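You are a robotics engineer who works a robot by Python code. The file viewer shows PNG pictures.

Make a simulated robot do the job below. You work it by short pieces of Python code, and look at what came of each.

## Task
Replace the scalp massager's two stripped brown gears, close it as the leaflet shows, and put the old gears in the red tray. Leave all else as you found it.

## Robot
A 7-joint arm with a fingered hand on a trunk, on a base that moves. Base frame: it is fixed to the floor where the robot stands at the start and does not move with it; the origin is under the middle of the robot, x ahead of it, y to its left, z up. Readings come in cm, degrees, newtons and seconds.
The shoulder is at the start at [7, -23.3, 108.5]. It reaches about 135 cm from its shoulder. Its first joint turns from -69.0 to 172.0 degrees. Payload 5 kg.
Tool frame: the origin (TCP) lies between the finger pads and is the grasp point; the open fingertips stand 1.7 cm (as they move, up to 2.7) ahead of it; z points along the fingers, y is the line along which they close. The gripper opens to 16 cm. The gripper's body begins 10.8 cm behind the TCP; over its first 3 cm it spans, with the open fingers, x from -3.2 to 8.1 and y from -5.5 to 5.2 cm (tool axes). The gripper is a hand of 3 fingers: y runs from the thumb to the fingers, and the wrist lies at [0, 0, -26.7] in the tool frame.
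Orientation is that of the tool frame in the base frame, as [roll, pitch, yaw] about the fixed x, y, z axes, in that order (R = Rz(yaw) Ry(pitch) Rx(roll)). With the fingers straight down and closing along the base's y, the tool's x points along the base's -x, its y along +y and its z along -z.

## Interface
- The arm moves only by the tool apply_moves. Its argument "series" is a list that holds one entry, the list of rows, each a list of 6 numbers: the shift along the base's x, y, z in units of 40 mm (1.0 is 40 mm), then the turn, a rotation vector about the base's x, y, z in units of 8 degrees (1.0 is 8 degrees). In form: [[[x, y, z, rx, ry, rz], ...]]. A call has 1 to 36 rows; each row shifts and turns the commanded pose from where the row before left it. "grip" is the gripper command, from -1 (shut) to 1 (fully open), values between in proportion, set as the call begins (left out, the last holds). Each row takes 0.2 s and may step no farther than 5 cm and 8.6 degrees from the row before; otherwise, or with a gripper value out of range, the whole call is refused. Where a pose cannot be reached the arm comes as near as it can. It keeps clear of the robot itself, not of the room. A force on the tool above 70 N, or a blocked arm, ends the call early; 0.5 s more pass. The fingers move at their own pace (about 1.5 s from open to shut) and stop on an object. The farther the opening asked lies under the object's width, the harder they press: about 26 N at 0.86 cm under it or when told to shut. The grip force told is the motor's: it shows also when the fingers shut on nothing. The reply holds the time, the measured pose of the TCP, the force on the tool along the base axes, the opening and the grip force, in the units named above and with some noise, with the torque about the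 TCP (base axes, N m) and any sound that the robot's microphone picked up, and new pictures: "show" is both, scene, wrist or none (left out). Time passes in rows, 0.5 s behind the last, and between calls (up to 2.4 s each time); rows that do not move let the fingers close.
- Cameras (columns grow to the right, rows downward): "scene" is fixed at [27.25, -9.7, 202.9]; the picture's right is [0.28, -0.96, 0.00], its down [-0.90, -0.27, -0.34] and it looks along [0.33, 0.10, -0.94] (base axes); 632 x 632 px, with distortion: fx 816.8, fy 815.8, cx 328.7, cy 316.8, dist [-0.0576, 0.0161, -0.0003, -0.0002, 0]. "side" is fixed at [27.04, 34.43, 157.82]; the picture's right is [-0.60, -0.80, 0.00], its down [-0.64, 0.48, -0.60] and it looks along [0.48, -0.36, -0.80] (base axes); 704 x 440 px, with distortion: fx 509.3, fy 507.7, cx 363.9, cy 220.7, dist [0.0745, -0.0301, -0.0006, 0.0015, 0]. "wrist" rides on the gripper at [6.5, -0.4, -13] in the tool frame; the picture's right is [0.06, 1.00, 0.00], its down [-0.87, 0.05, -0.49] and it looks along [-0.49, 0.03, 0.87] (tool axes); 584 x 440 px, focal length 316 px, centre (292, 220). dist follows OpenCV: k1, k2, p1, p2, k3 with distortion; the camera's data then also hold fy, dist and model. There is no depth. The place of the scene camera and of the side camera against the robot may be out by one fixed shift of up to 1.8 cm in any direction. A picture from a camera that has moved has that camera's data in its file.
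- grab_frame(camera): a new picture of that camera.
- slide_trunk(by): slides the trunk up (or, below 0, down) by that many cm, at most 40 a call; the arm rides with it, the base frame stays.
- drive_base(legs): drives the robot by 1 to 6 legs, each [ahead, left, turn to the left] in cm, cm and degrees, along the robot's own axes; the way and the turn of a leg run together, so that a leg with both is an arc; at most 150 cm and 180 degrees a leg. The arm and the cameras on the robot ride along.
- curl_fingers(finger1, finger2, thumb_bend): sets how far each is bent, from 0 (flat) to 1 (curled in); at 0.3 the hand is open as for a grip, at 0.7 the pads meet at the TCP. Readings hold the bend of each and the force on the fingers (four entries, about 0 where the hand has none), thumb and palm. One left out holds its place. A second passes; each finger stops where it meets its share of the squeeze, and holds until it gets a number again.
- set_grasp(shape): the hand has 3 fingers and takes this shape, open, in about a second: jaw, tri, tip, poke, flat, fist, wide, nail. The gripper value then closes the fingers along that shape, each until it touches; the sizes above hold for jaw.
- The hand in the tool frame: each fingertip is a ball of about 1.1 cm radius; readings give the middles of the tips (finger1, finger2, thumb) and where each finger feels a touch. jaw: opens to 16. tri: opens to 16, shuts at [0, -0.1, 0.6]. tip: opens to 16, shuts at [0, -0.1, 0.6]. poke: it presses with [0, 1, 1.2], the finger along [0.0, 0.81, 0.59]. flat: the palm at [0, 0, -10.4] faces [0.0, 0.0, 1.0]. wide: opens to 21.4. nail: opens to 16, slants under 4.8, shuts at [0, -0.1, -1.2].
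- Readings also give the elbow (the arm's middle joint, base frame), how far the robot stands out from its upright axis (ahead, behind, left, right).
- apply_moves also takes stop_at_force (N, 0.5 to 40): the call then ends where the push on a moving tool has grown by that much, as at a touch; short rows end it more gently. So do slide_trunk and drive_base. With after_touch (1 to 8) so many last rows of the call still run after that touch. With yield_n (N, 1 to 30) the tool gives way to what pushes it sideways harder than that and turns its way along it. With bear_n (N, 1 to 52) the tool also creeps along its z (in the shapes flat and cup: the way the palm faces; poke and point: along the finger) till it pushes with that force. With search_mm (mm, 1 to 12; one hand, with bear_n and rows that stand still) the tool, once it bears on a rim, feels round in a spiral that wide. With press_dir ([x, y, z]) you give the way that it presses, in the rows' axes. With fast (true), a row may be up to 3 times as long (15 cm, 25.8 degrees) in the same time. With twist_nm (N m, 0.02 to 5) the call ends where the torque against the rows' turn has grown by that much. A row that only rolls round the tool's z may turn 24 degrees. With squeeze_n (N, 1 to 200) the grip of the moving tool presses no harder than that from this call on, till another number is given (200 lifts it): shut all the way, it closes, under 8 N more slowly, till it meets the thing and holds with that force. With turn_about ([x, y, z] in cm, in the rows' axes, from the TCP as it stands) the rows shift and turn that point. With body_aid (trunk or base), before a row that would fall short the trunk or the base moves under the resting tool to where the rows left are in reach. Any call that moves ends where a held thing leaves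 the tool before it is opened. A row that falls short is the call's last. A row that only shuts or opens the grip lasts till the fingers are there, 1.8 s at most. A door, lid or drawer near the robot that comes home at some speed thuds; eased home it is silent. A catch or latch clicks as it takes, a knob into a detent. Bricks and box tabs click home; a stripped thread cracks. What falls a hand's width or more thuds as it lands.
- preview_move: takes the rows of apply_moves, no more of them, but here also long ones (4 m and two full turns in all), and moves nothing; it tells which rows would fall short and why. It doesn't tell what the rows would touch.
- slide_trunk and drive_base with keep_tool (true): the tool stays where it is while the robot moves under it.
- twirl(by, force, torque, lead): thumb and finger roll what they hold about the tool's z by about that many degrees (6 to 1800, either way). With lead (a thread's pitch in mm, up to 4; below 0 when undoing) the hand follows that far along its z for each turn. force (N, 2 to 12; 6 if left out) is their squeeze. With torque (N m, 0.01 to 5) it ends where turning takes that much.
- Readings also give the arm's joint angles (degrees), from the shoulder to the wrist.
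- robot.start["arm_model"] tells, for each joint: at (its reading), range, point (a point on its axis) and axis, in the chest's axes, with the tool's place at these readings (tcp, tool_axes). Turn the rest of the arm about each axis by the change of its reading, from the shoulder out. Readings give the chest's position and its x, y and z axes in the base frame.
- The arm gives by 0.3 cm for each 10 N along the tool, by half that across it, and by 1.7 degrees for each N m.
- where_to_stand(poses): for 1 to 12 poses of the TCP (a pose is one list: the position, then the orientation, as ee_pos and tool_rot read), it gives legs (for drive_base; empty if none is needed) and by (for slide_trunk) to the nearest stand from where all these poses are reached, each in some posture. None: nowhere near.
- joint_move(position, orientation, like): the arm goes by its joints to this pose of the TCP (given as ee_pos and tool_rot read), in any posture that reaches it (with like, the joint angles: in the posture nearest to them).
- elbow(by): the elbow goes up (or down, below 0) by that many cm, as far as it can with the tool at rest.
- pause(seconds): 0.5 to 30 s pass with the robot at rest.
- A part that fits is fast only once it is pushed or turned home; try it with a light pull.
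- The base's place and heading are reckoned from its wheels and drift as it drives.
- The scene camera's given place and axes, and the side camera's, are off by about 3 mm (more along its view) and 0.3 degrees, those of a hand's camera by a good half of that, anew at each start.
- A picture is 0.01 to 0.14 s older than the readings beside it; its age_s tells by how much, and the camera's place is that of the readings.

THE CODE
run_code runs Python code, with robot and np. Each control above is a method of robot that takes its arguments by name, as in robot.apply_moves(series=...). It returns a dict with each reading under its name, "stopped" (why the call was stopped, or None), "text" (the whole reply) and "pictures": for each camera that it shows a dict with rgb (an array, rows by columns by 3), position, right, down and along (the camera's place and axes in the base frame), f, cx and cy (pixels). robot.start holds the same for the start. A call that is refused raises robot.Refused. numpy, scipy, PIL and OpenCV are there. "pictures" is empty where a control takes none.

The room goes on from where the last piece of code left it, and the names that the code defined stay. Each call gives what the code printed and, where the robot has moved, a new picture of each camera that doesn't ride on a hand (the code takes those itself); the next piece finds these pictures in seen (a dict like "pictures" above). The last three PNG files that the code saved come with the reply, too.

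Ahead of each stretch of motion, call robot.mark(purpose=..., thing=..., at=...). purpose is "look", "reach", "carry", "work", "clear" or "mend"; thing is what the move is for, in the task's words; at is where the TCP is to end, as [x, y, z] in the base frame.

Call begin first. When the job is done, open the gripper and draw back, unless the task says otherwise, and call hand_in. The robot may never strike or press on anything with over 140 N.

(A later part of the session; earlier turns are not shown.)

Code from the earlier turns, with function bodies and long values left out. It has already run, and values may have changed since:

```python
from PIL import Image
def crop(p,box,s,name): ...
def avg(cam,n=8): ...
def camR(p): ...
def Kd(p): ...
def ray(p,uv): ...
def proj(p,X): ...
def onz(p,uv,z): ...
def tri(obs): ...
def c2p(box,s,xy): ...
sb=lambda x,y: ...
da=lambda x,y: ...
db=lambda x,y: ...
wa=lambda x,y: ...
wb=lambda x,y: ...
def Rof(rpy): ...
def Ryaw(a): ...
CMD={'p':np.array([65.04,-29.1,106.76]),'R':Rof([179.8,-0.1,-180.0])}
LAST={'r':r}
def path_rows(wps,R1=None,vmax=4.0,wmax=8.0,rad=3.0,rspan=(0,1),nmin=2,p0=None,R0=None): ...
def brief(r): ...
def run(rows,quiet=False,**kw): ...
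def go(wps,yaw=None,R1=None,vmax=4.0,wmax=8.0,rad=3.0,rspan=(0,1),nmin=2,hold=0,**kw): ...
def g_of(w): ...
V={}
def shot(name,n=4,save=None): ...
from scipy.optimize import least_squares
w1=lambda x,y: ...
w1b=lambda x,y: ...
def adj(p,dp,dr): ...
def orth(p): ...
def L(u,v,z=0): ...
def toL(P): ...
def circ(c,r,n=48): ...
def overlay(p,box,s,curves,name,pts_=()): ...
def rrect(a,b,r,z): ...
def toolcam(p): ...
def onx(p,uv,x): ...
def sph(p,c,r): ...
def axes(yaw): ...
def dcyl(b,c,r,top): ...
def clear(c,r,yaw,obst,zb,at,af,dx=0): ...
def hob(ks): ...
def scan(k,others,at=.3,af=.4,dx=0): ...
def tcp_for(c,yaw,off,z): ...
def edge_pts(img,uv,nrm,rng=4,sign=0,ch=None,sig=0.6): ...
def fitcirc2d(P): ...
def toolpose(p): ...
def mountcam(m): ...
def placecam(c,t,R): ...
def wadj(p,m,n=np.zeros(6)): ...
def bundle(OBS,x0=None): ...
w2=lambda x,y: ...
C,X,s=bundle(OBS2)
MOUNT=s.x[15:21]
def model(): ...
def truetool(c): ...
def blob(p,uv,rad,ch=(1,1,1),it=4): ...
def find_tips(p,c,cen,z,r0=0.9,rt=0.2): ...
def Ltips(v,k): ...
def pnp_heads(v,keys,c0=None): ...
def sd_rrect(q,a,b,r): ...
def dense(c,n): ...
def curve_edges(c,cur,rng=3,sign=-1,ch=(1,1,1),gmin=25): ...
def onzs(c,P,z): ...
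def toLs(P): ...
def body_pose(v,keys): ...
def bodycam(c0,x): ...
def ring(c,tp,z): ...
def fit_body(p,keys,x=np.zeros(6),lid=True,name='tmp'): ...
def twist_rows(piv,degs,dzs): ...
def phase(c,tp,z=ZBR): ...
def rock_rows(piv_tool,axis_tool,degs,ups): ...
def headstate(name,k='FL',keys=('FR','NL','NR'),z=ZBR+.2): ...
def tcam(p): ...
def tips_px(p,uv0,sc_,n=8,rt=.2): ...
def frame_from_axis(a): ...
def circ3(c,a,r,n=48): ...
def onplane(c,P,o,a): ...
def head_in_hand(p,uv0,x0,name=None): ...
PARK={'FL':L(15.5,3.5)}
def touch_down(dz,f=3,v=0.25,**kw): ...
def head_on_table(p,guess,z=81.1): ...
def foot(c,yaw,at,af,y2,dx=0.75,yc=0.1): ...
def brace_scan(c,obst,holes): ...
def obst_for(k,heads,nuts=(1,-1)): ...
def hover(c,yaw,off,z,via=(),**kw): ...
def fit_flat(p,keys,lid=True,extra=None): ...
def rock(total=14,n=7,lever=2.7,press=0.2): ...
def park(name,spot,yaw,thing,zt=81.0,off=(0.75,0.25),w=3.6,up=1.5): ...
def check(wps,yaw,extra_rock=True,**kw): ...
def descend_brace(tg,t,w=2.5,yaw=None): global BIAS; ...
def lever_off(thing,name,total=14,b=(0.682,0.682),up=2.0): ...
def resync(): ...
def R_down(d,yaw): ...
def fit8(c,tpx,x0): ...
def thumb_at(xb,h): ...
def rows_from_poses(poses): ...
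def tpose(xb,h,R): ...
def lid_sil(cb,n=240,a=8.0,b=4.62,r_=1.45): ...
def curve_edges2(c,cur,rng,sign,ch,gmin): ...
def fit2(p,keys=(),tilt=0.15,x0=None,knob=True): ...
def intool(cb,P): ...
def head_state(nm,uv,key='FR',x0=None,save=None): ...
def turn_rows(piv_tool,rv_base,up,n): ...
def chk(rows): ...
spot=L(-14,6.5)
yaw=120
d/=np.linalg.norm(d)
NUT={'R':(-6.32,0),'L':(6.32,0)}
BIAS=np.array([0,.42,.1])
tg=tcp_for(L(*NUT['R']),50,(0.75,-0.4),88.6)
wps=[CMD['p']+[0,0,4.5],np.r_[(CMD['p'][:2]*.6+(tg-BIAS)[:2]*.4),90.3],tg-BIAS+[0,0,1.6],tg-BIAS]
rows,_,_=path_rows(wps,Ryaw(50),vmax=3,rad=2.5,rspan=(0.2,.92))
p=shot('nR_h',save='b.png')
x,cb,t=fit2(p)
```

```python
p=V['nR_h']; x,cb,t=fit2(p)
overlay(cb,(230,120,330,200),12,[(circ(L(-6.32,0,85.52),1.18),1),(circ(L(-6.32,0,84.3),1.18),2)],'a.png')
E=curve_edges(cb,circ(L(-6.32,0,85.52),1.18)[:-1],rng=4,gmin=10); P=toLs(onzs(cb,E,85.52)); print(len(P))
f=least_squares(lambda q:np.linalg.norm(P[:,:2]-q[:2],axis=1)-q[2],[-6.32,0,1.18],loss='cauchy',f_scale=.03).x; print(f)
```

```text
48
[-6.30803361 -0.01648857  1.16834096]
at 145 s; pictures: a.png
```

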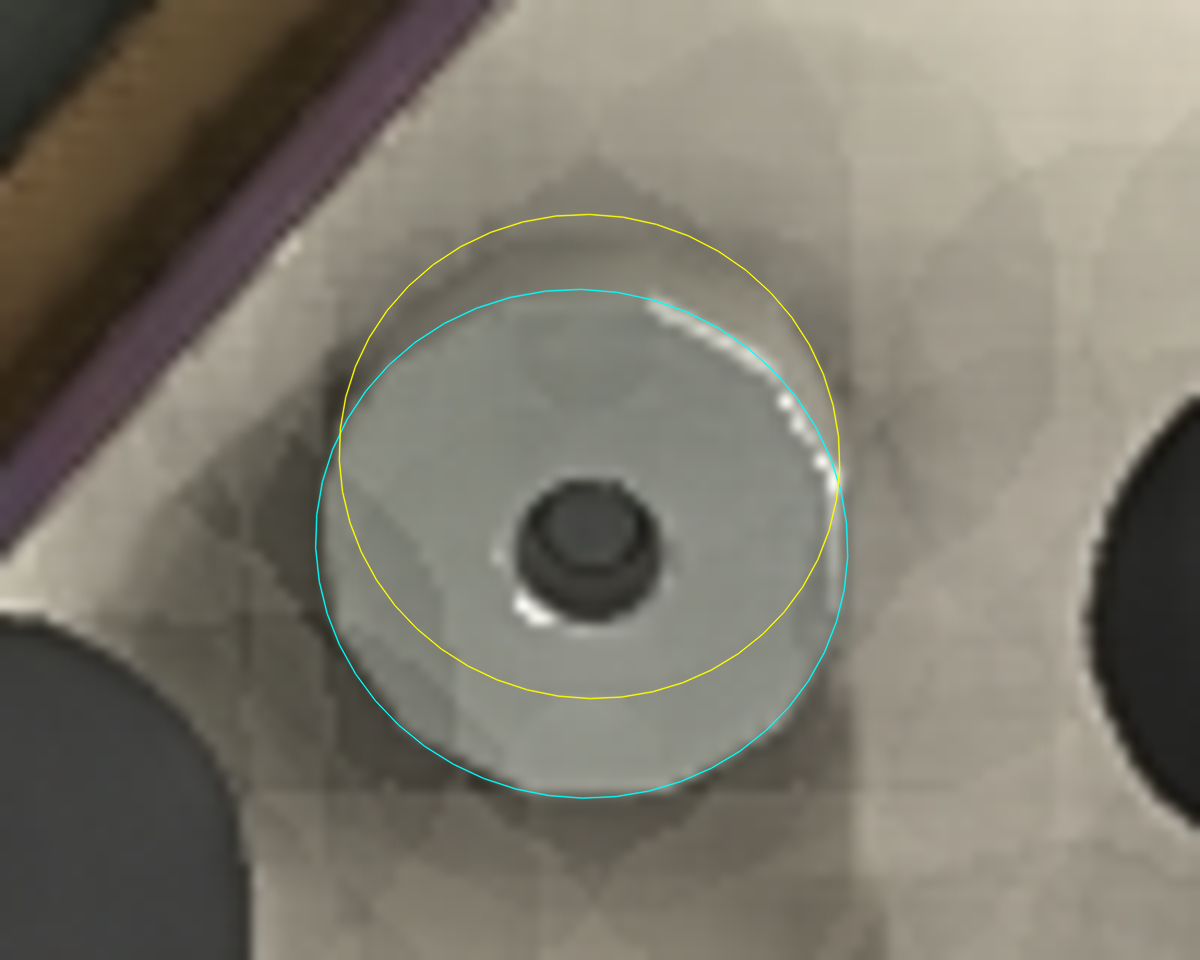

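```python
p=V['fr_parked']; c=wadj(p,MOUNT)
overlay(c,(220,330,400,440),7,[(circ(L(-6.32,0,85.52),1.18),1),(circ(L(-6.32,0,84.3),1.18),2),(rrect(8.0,4.6,1.44,84.15),0)],'a.png')
Image.fromarray(p['rgb'][260:440,190:400]).resize((1260,1080),Image.BICUBIC).save('b.png')
print(head_on_table(V['nR_h'],np.array([76,14.2]),81.4)); print(head_on_table(V['nR_h'],PARK['NR'][:2],81.4))
```

```text
(array([75.97457998, 14.11813473,  0.90786532]), np.float64(81.57597249438359), array([75.87344576, 14.13690856,  0.89999862]), 8)
(array([68.36268529, 12.65736918,  0.90375658]), np.float64(81.4844288668712), array([68.3458067 , 12.67244529,  0.89999905]), 8)
at 145 s; pictures: a.png, b.png
```

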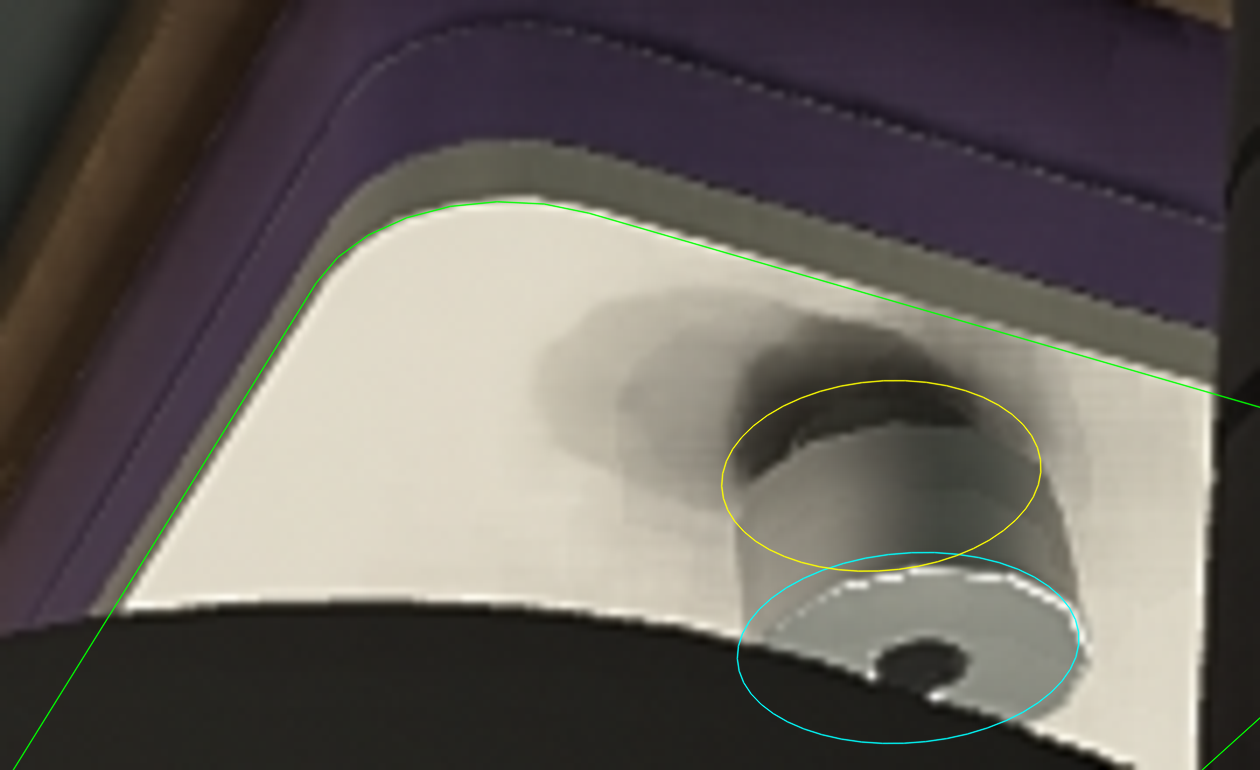

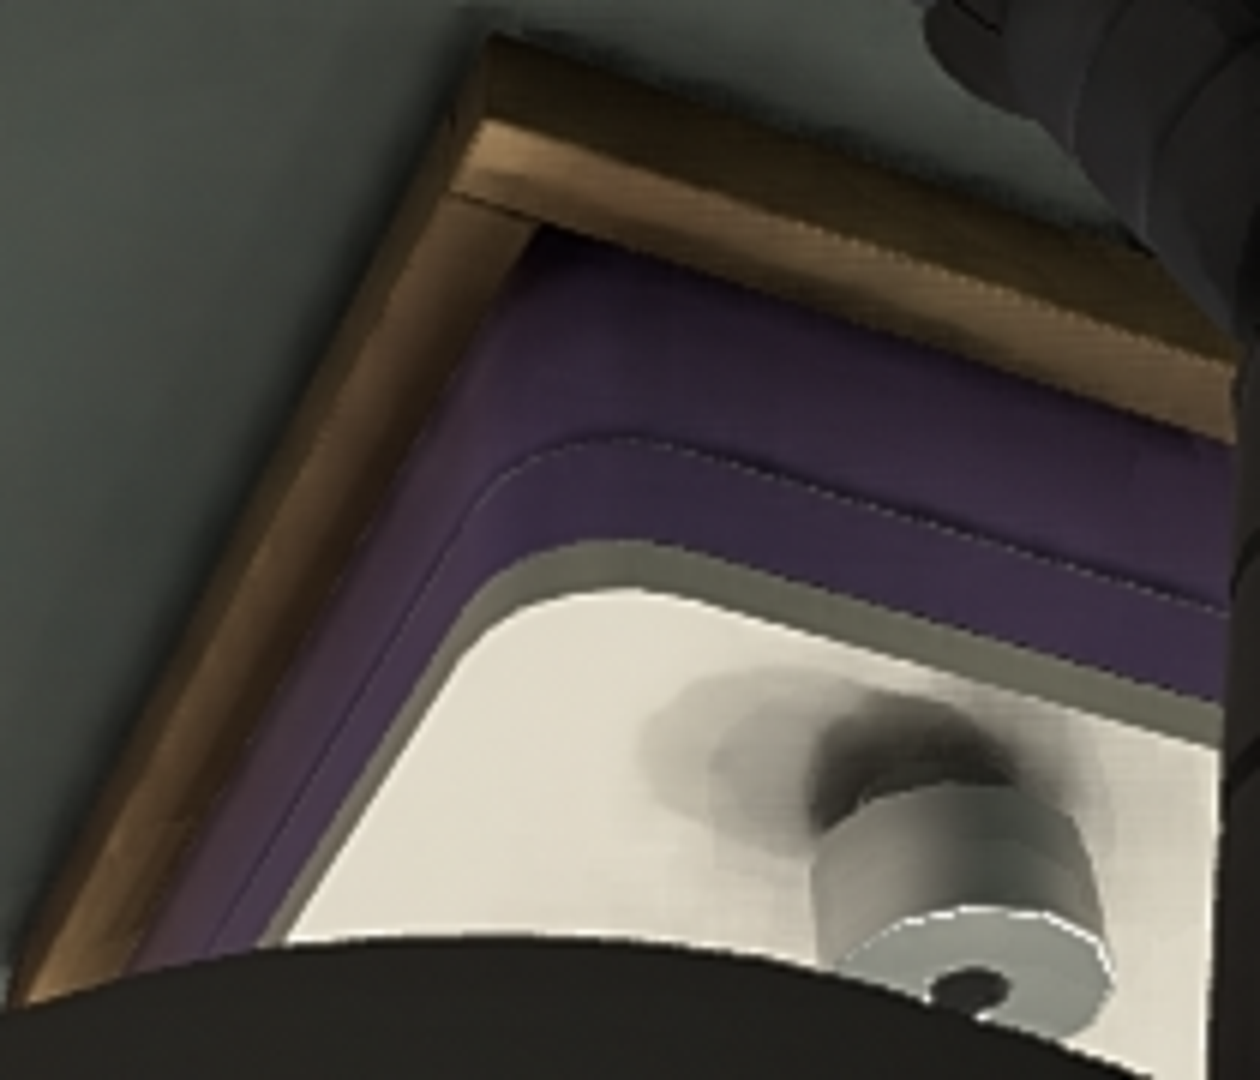

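```python
PARK['FR']=np.array([75.93,14.13,79.0]); PARK['NR']=np.array([68.33,12.72,79.0])
x,cb,t=fit2(V['nR_h']); BIAS=t-CMD['p']; print(BIAS)
tg=tcp_for(L(-6.31,-0.01),50,(0.75,-0.3),86.05)
r=go([tg-BIAS+[0,0,1.6],tg-BIAS+[0,0,0.35]],vmax=0.8,rad=.4,grip=g_of(2.65),stop_at_force=6)
if not r['stopped']:
    r=run([[0,0,-.2/4,0,0,0],[0,0,-.2/4,0,0,0],[0,0,-.1/4,0,0,0]])
    if r['ft_force'][2]>2.5 and r['finger forces'][1]>0.5:
        robot.mark(purpose='work',thing='right grey nut: pinch it, brace finger 2 on the lid and lever it off',at=(CMD['p']+BIAS+[0,0,3]).tolist())
        r=robot.curl_fingers(finger1=0.9,thumb_bend=0.85); LAST['r']=r; brief(r)
p=shot('nR_p',save='b.png')
```

```text
[-0.04153469  0.39528603  0.04023154]
t=146.3 | ee_pos=[68.39, 21.36, 86.45] | tool_rot=[179.6, -0.1, -129.9] | ft_force=[1.1, 0.2, -0.2] | ft_torque=[0.0, -0.02, -0.02] | gripper_width=2.54 | finger_force=0.1 | finger forces=[0.0, 0.1, 0.0, 0.0, 0.0, 0.0] | fingertips=[[1.48, 2.37, 0.74], [-1.54, 2.37, 0.75], [0.08, -2.49, 0.5]]
   >> joints allow a turn about the tool's z of: [130.0, -230.0]
t=147.1 | ee_pos=[68.44, 21.24, 86.11] | tool_rot=[179.5, -0.1, -130.1] | ft_force=[0.1, 0.6, 4.4] | ft_torque=[0.0, -0.06, 0.0] | gripper_width=2.54 | finger_force=0.0 | finger forces=[0.0, 1.7, 0.0, 0.1, 3.3, 0.1] | fingertips=[[1.48, 2.37, 0.74], [-1.54, 2.37, 0.75], [0.08, -2.49, 0.5]]
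   >> touch: [-, [-1.48, 2.25, 1.86], [-0.31, -2.77, 1.85]]
   >> joints allow a turn about the tool's z of: [130.0, -230.0]
t=148.0 | ee_pos=[68.53, 21.18, 86.06] | tool_rot=[179.9, -0.1, -129.9] | ft_force=[3.5, -1.7, 2.2] | ft_torque=[-0.09, -0.12, -0.03] | gripper_width=2.41 | finger_force=14.0 | finger forces=[10.7, 0.0, 0.0, 0.0, 18.2, 0.0] | fingertips=[[1.47, 1.86, 0.41], [-1.5, 2.39, 0.59], [-0.05, -1.79, 0.42]]
   >> mean force: [1.99, -2.08, 3.42]
   >> touch: [[1.22, 1.04, 0.38], -, [0.38, -1.32, 0.82]]
at 148 s; pictures: scene, side, b.png
```

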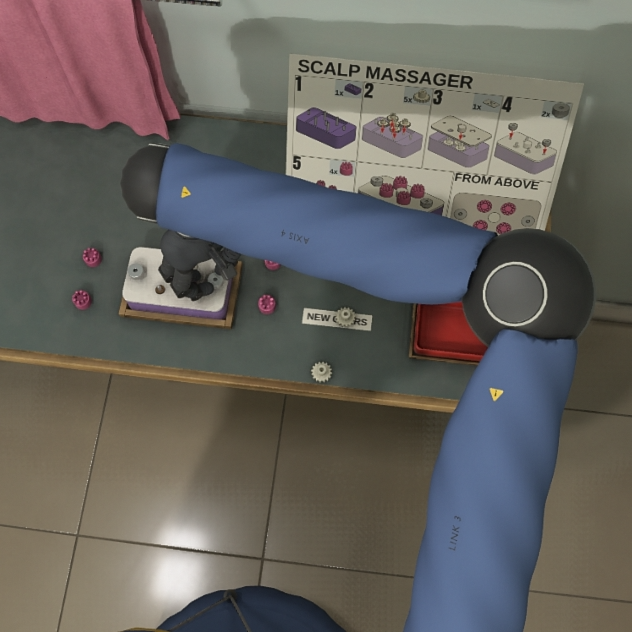

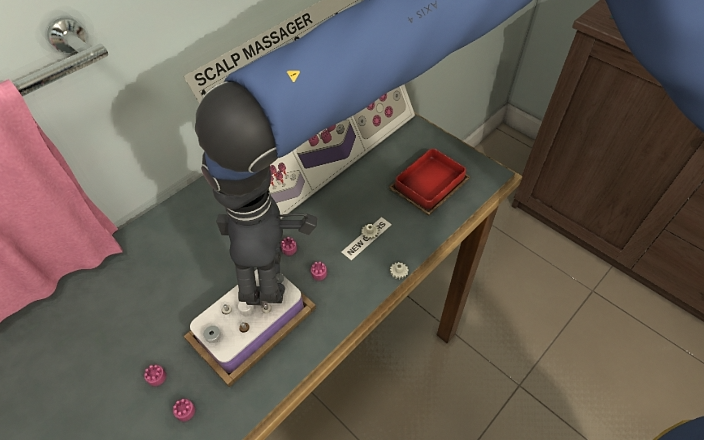

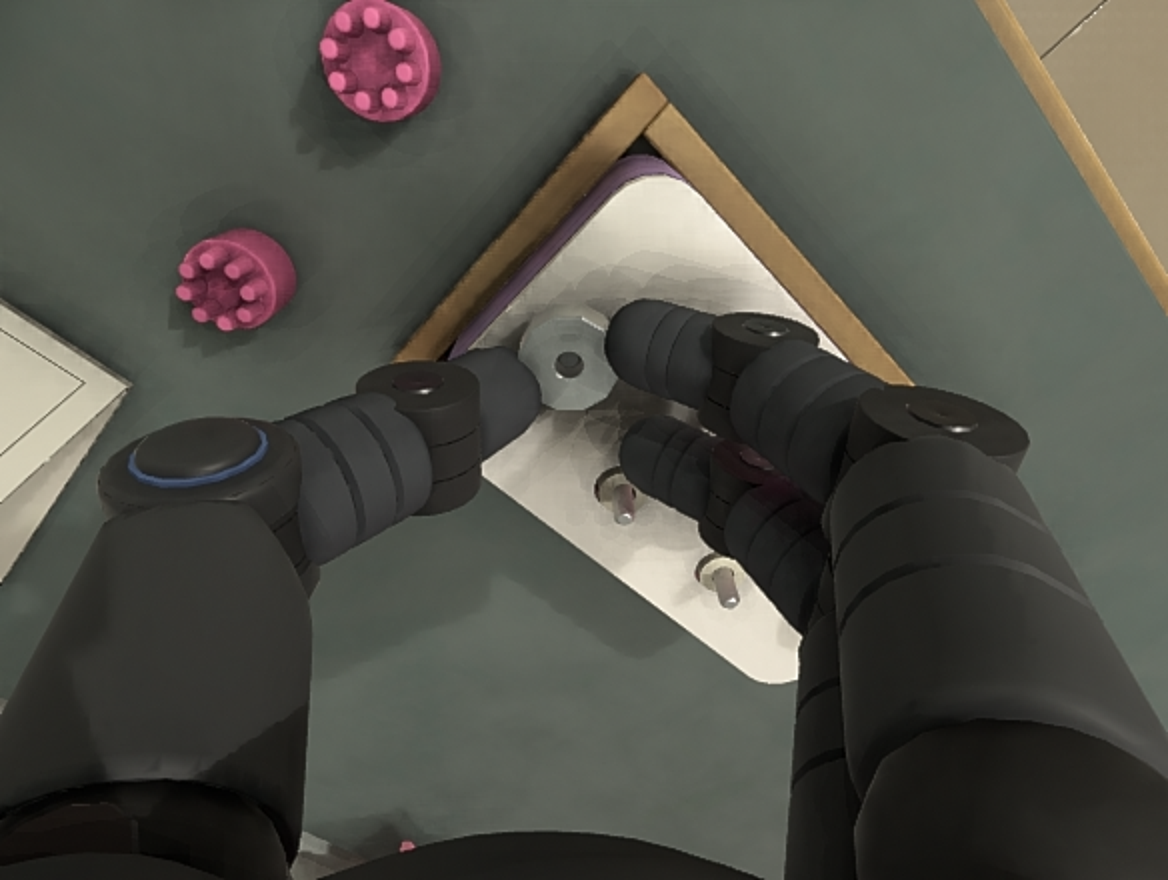

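```python
PIV=[0.75,0.0,0.6]
rows=rock(14,n=7,press=0.25); rows[:2,0]+=.05/4; rows[:2,1]-=.04/4
r=run(rows)
p=shot('nR_r',save='b.png')
def nut_state(nm,key='R',save=None,dz0=0.3):
    p=V[nm]; x,cb,t=fit2(p,[],knob=False,tilt=1.0); q=np.array([*NUT[key],85.52+dz0])
    for it in range(3):
        E=curve_edges(cb,circ(L(*q),1.17)[:-1],rng=4 if it==0 else 2,gmin=12)
        f=lambda q:np.linalg.norm(toLs(onzs(cb,E,q[2]))[:,:2]-q[:2],axis=1)-1.168
        q=least_squares(f,q,loss='cauchy',f_scale=.02).x
    print(nm,'body',np.round(x,2),'nut',np.round(q,2),'tool',np.round(intool(cb,L(*q)),2))
    if save: overlay(cb,(240,130,340,230),10,[(circ(L(*q),1.168),1),(circ(L(*NUT[key],85.52),1.168),2),(circ(L(*NUT[key],85.52),.32),2)],save)
    return q
nut_state('nR_p',dz0=0); nut_state('nR_r',save='a.png')
```

```text
t=149.9 | ee_pos=[68.69, 21.42, 86.51] | tool_rot=[-176.3, -13.0, -130.5] | ft_force=[-0.8, 0.8, 8.7] | ft_torque=[0.21, 0.06, 0.04] | gripper_width=1.44 | finger_force=11.1 | finger forces=[7.5, 7.6, 0.0, 0.1, 7.3, 0.0] | fingertips=[[1.53, 1.4, 0.36], [-1.52, 2.23, 0.54], [0.01, -1.1, 0.09]]
   >> touch: [[0.92, 1.16, 1.5], [-2.15, 2.92, 0.91], [0.31, -0.98, 0.86]]
   >> joints allow a turn about the tool's z of: [130.0, -80.0]
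nR_p body [-0.08 -0.03  0.03 -0.12  0.   -0.09] nut [-6.330e+00 -6.000e-02  8.564e+01] tool [ 0.86 -0.08  0.43]
nR_r body [ 0.   -0.03  0.01 -0.1  -0.04 -0.41] nut [-6.18 -0.3  87.56] tool [ 1.45  0.06 -0.78]
at 150 s; pictures: scene, side, b.png, a.png
```

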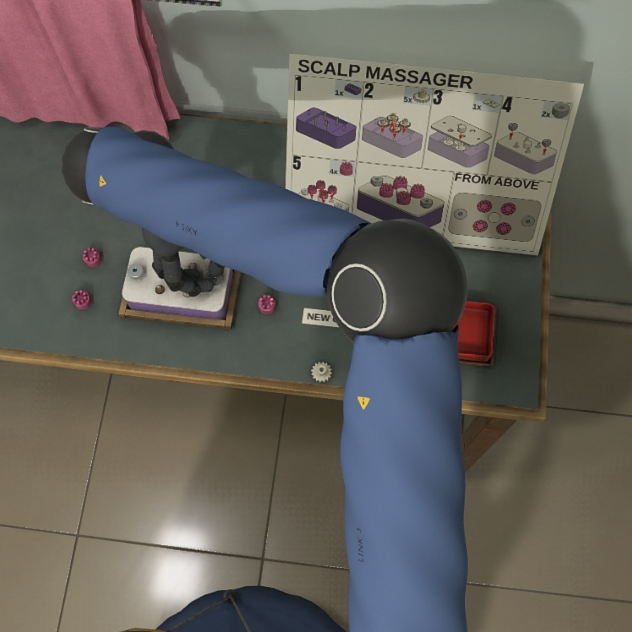

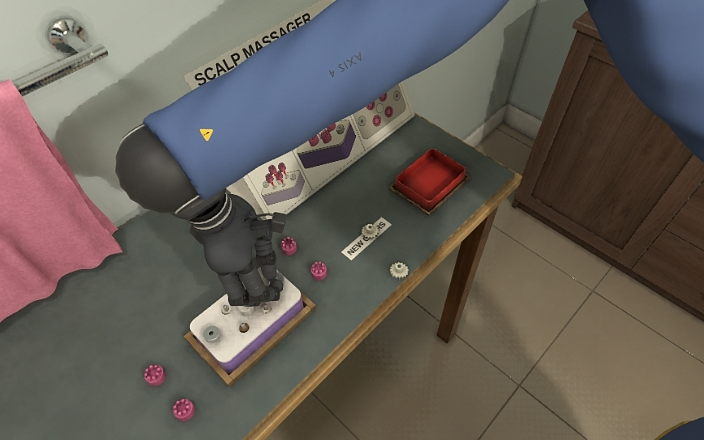

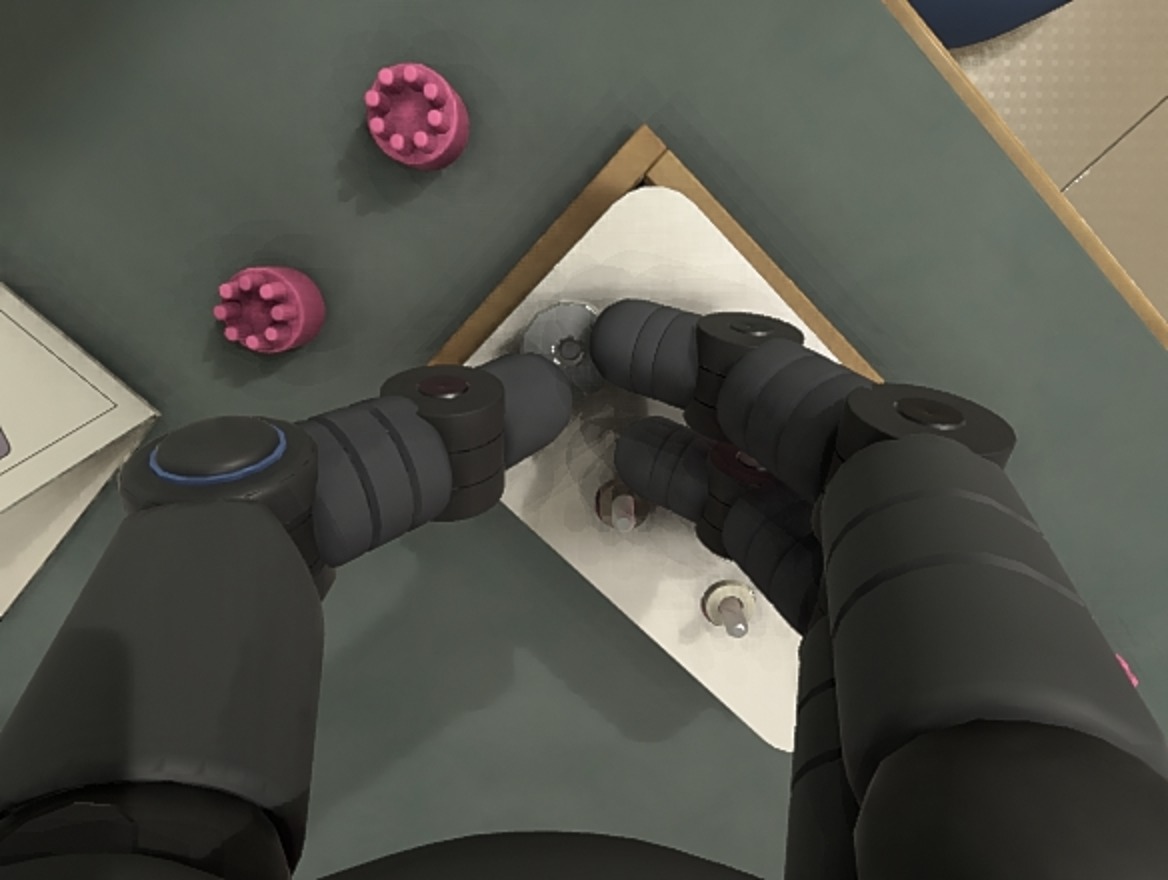

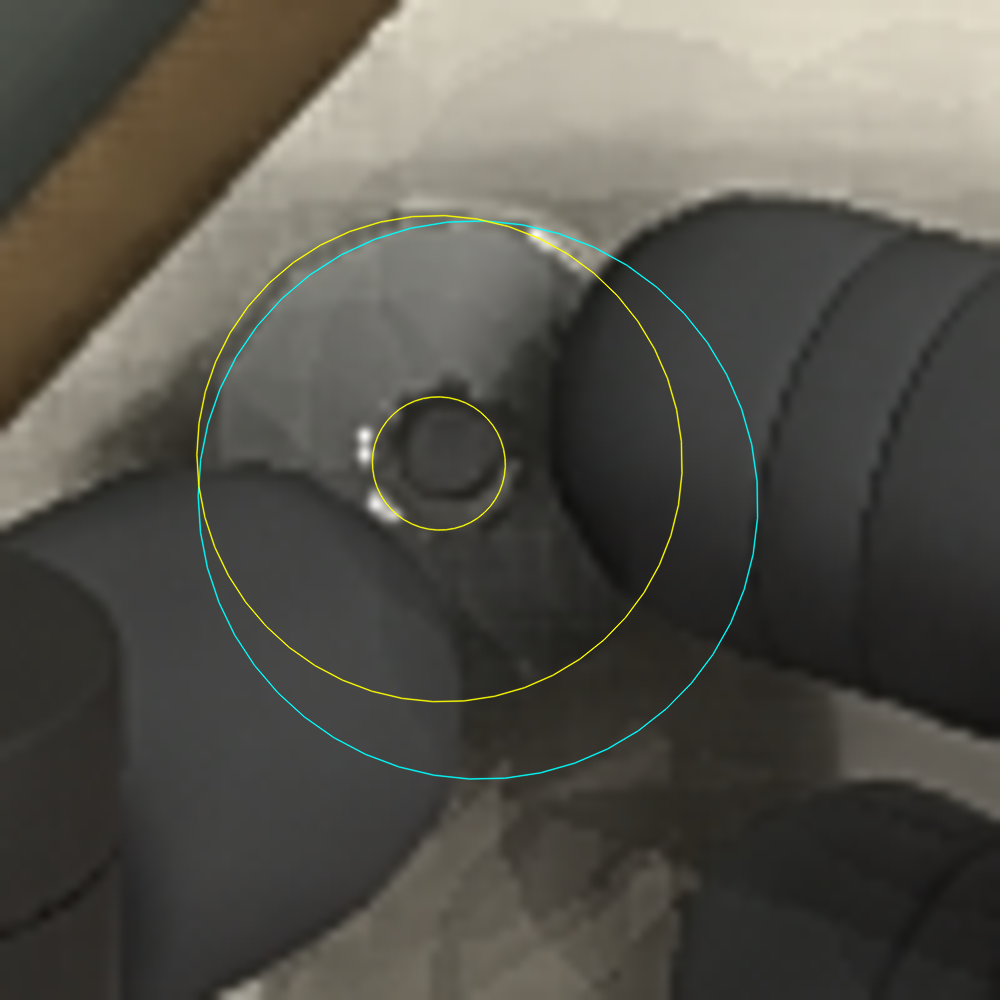

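```python
sc=avg('scene',24)
Image.fromarray(sc['rgb'][30:270,270:620]).resize((1400,960),Image.BICUBIC).save('a.png')
Image.fromarray(sc['rgb'][90:185,485:580]).resize((1140,1140),Image.LANCZOS).save('b.png')
Image.fromarray(sc['rgb'][150:230,280:360]).resize((1120,1120),Image.LANCZOS).save('c.png')
```

```text
at 150 s; pictures: a.png, b.png, c.png
```

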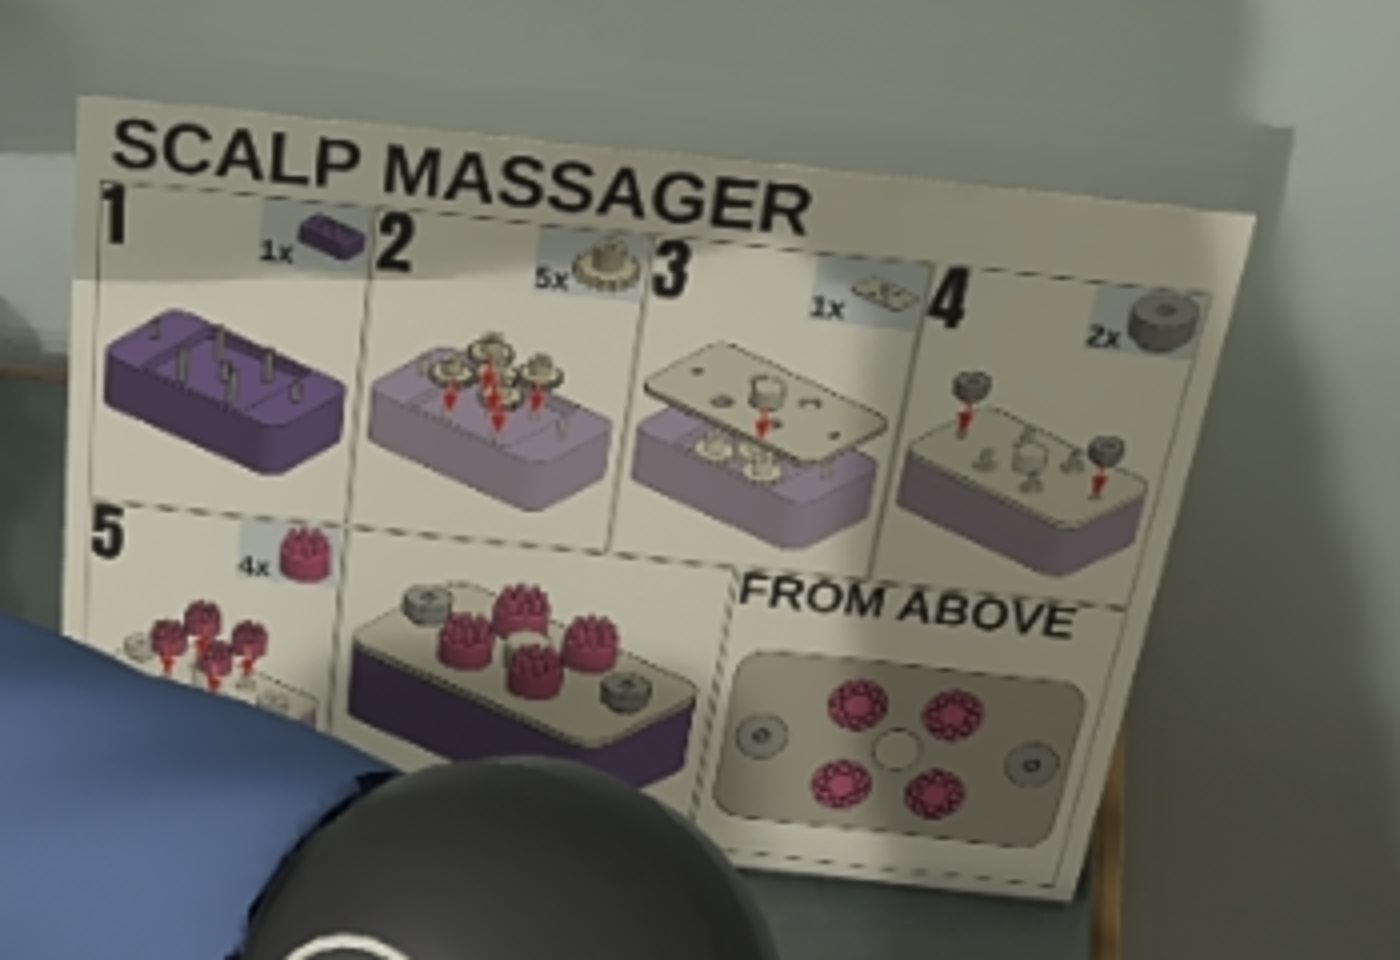

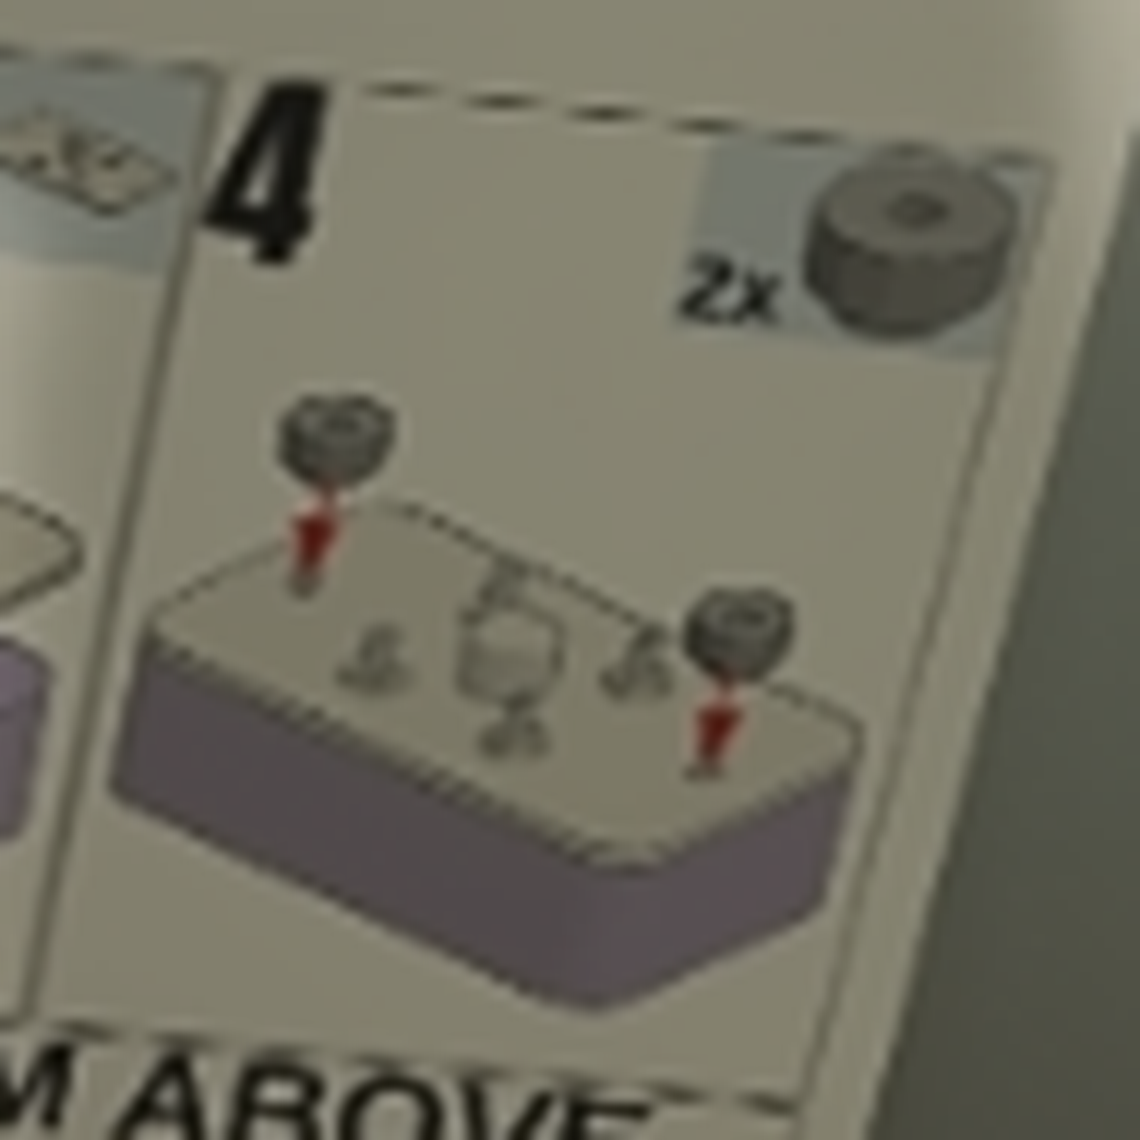

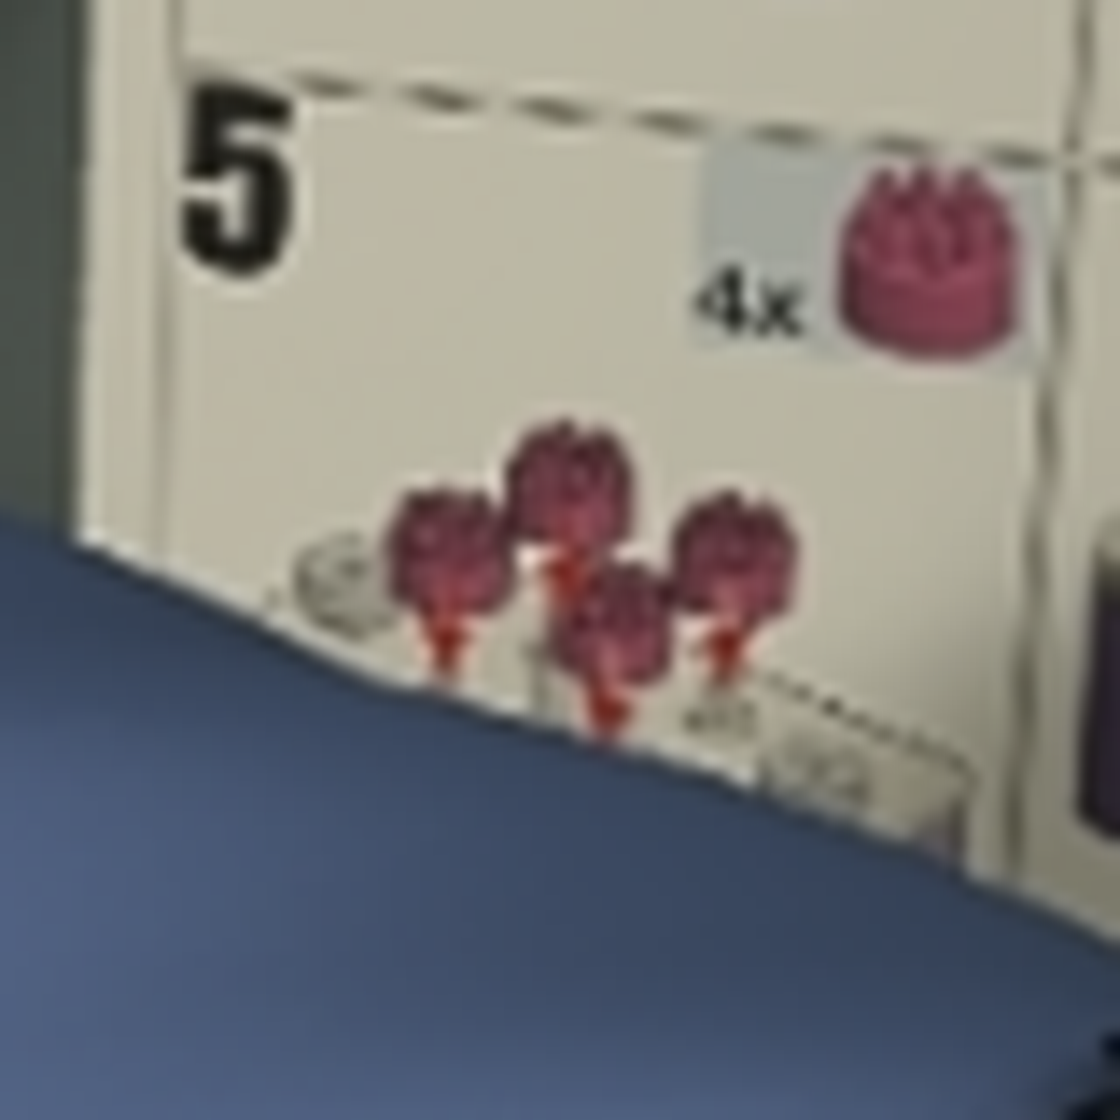

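```python
tg=tcp_for(L(-6.32,-0.02),50,(0.0,0.15),86.2)
robot.mark(purpose='mend',thing='right grey nut: grip it centred to unscrew it',at=tg.tolist())
rows,_,_=path_rows([tg-BIAS+[0,0,.55],tg-BIAS],Ryaw(50),vmax=.45,wmax=5,rad=.3,rspan=(0,.65))
print(len(rows))
rows=np.r_[[[0,0,.1/4,0,0,0]],rows]; rows[1:4,2]-=.1/4/3
r=run(rows,grip=g_of(3.4))
p=shot('nR_c',save='b.png'); nut_state('nR_c',save='a.png',dz0=0)
```

```text
6
t=151.8 | ee_pos=[68.32, 20.4, 86.36] | tool_rot=[179.5, -0.1, -130.3] | ft_force=[-0.5, 0.2, -0.1] | ft_torque=[0.02, -0.02, 0.0] | gripper_width=3.37 | finger_force=0.1 | finger forces=[0.1, 0.1, 0.0, 0.0, 0.1, 0.1] | fingertips=[[1.54, 2.69, 0.54], [-1.51, 2.76, 0.75], [0.06, -2.87, 0.38]]
   >> joints allow a turn about the tool's z of: [130.0, -190.0]
nR_c body [-0.05  0.02  0.05 -0.16 -0.23 -0.35] nut [-6.310e+00 -4.000e-02  8.561e+01] tool [0.07 0.29 0.66]
at 152 s; pictures: scene, side, b.png, a.png
```

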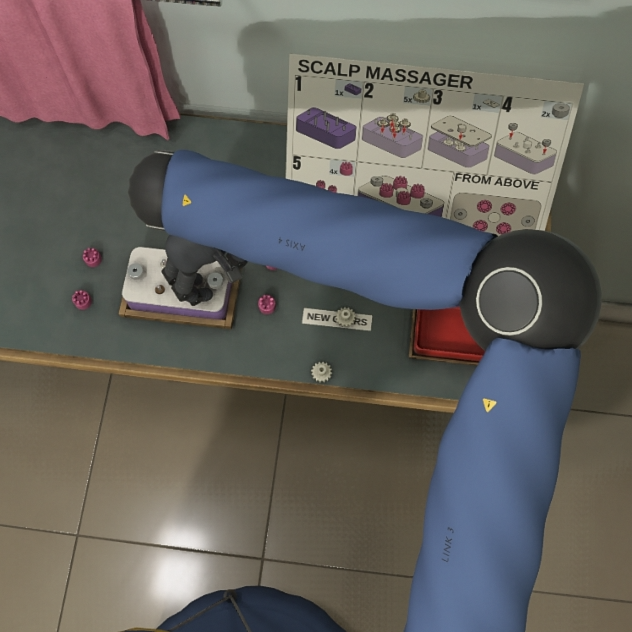

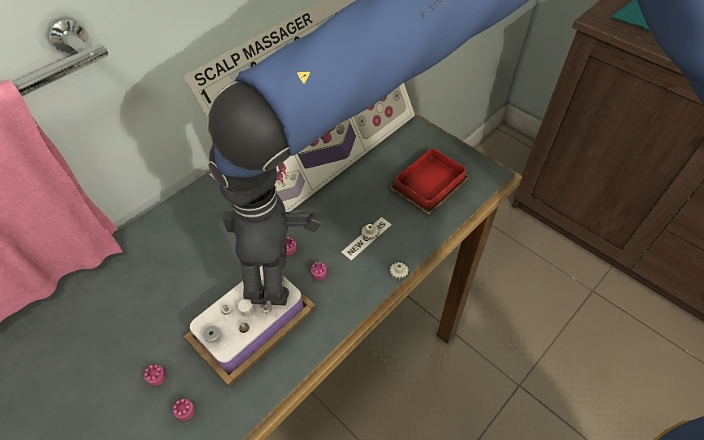

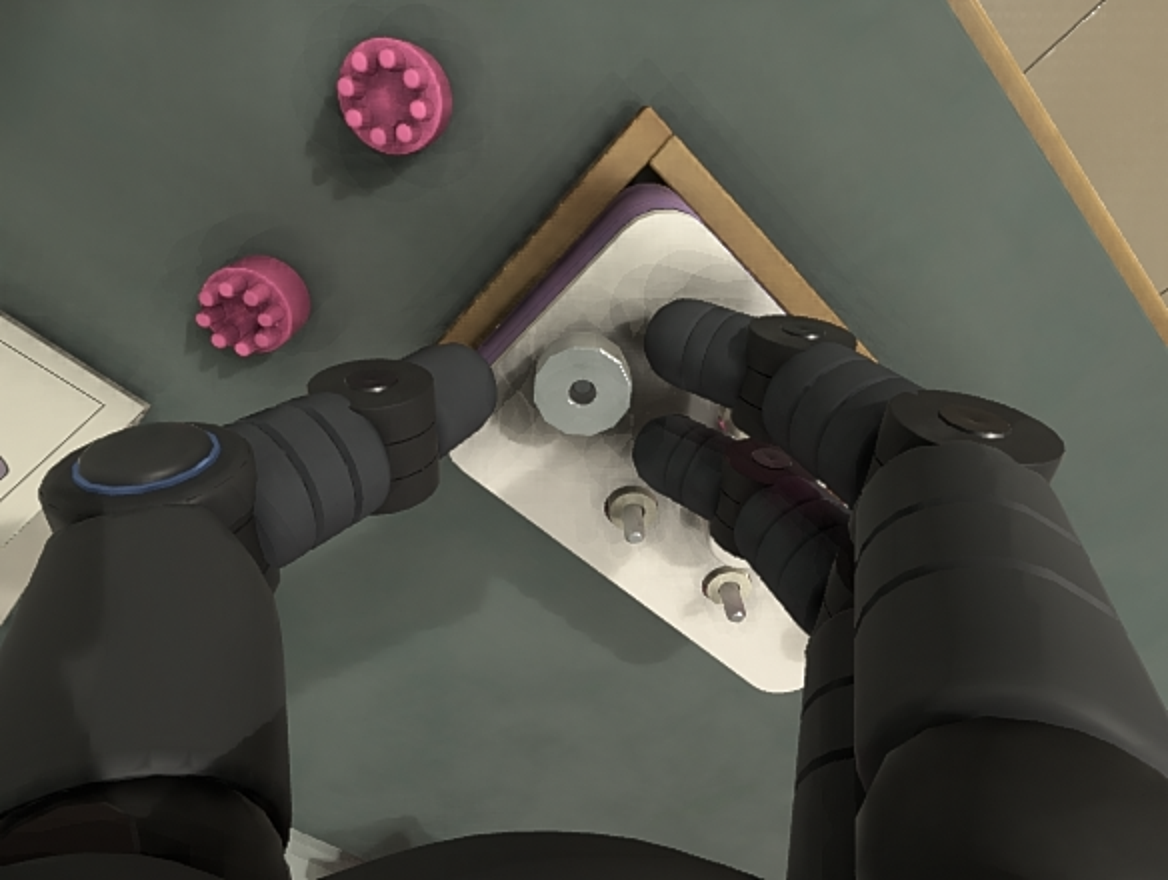

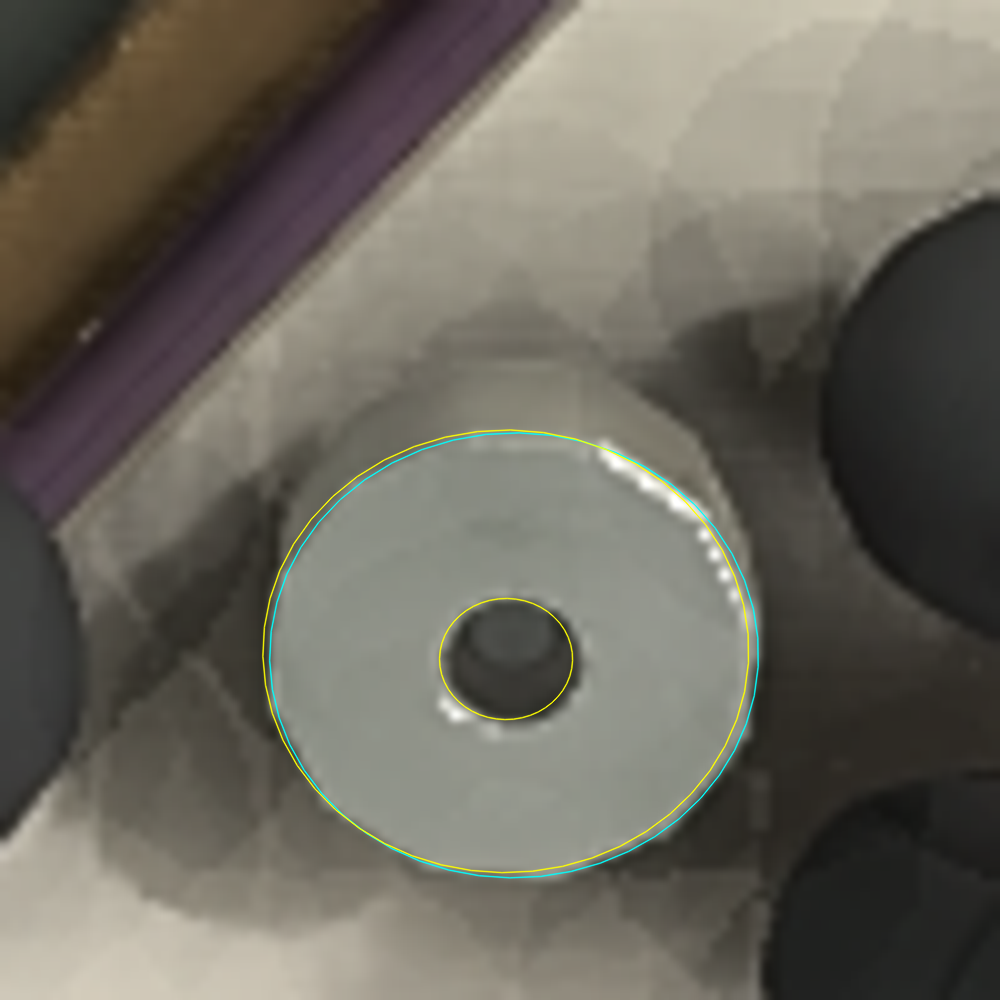

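```python
ex,ey=axes(50); d=ex*0.05+ey*0.1
r=run([[d[0]/4,d[1]/4,-.17/4,0,0,0],[0]*6],grip=-1,squeeze_n=14)
p=shot('nR_g')
robot.mark(purpose='work',thing='right grey nut: unscrew it',at=(CMD['p']+BIAS).tolist())
piv=ey*0.19
r=run(twist_rows(piv,[4,6,8,8,8,8,8],[0]*7),twist_nm=0.5)
p=shot('nR_t',save='b.png'); nut_state('nR_t',save='a.png',dz0=0)
```

```text
t=152.7 | ee_pos=[68.13, 20.5, 86.15] | tool_rot=[179.5, -0.1, -130.3] | ft_force=[-0.8, 0.9, 2.0] | ft_torque=[0.04, 0.01, 0.0] | gripper_width=1.47 | finger_force=4.1 | finger forces=[0.7, 2.3, 0.0, 0.0, 0.6, 0.1] | fingertips=[[1.52, 1.73, 0.65], [-1.56, 1.65, 0.74], [0.07, -2.23, 0.57]]
   >> touch: [[0.88, 1.12, 0.81], [-1.46, 1.29, 1.43], [-0.36, -1.81, 1.29]]
   >> joints allow a turn about the tool's z of: [130.0, -190.0]
t=154.6 | ee_pos=[68.27, 20.61, 86.02] | tool_rot=[179.6, -0.4, -80.2] | ft_force=[2.6, 1.7, 1.1] | ft_torque=[-0.03, -0.01, -0.04] | gripper_width=0.86 | finger_force=13.9 | finger forces=[5.6, 5.0, 0.0, 0.0, 9.9, 0.0] | fingertips=[[1.48, 1.09, 0.49], [-1.55, 0.7, 0.33], [0.04, -1.42, 0.32]]
   >> touch: [[1.1, 0.79, 0.47], [-1.02, 0.8, 0.45], [0.03, -0.84, 0.35]]
   >> joints allow a turn about the tool's z of: [180.0, -140.0]
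nR_t body [-0.16  0.05  0.03  0.43 -0.17  0.09] nut [-5.86 -0.09 84.75] tool [-0.46  0.34  1.33]
at 155 s; pictures: scene, side, b.png, a.png
```

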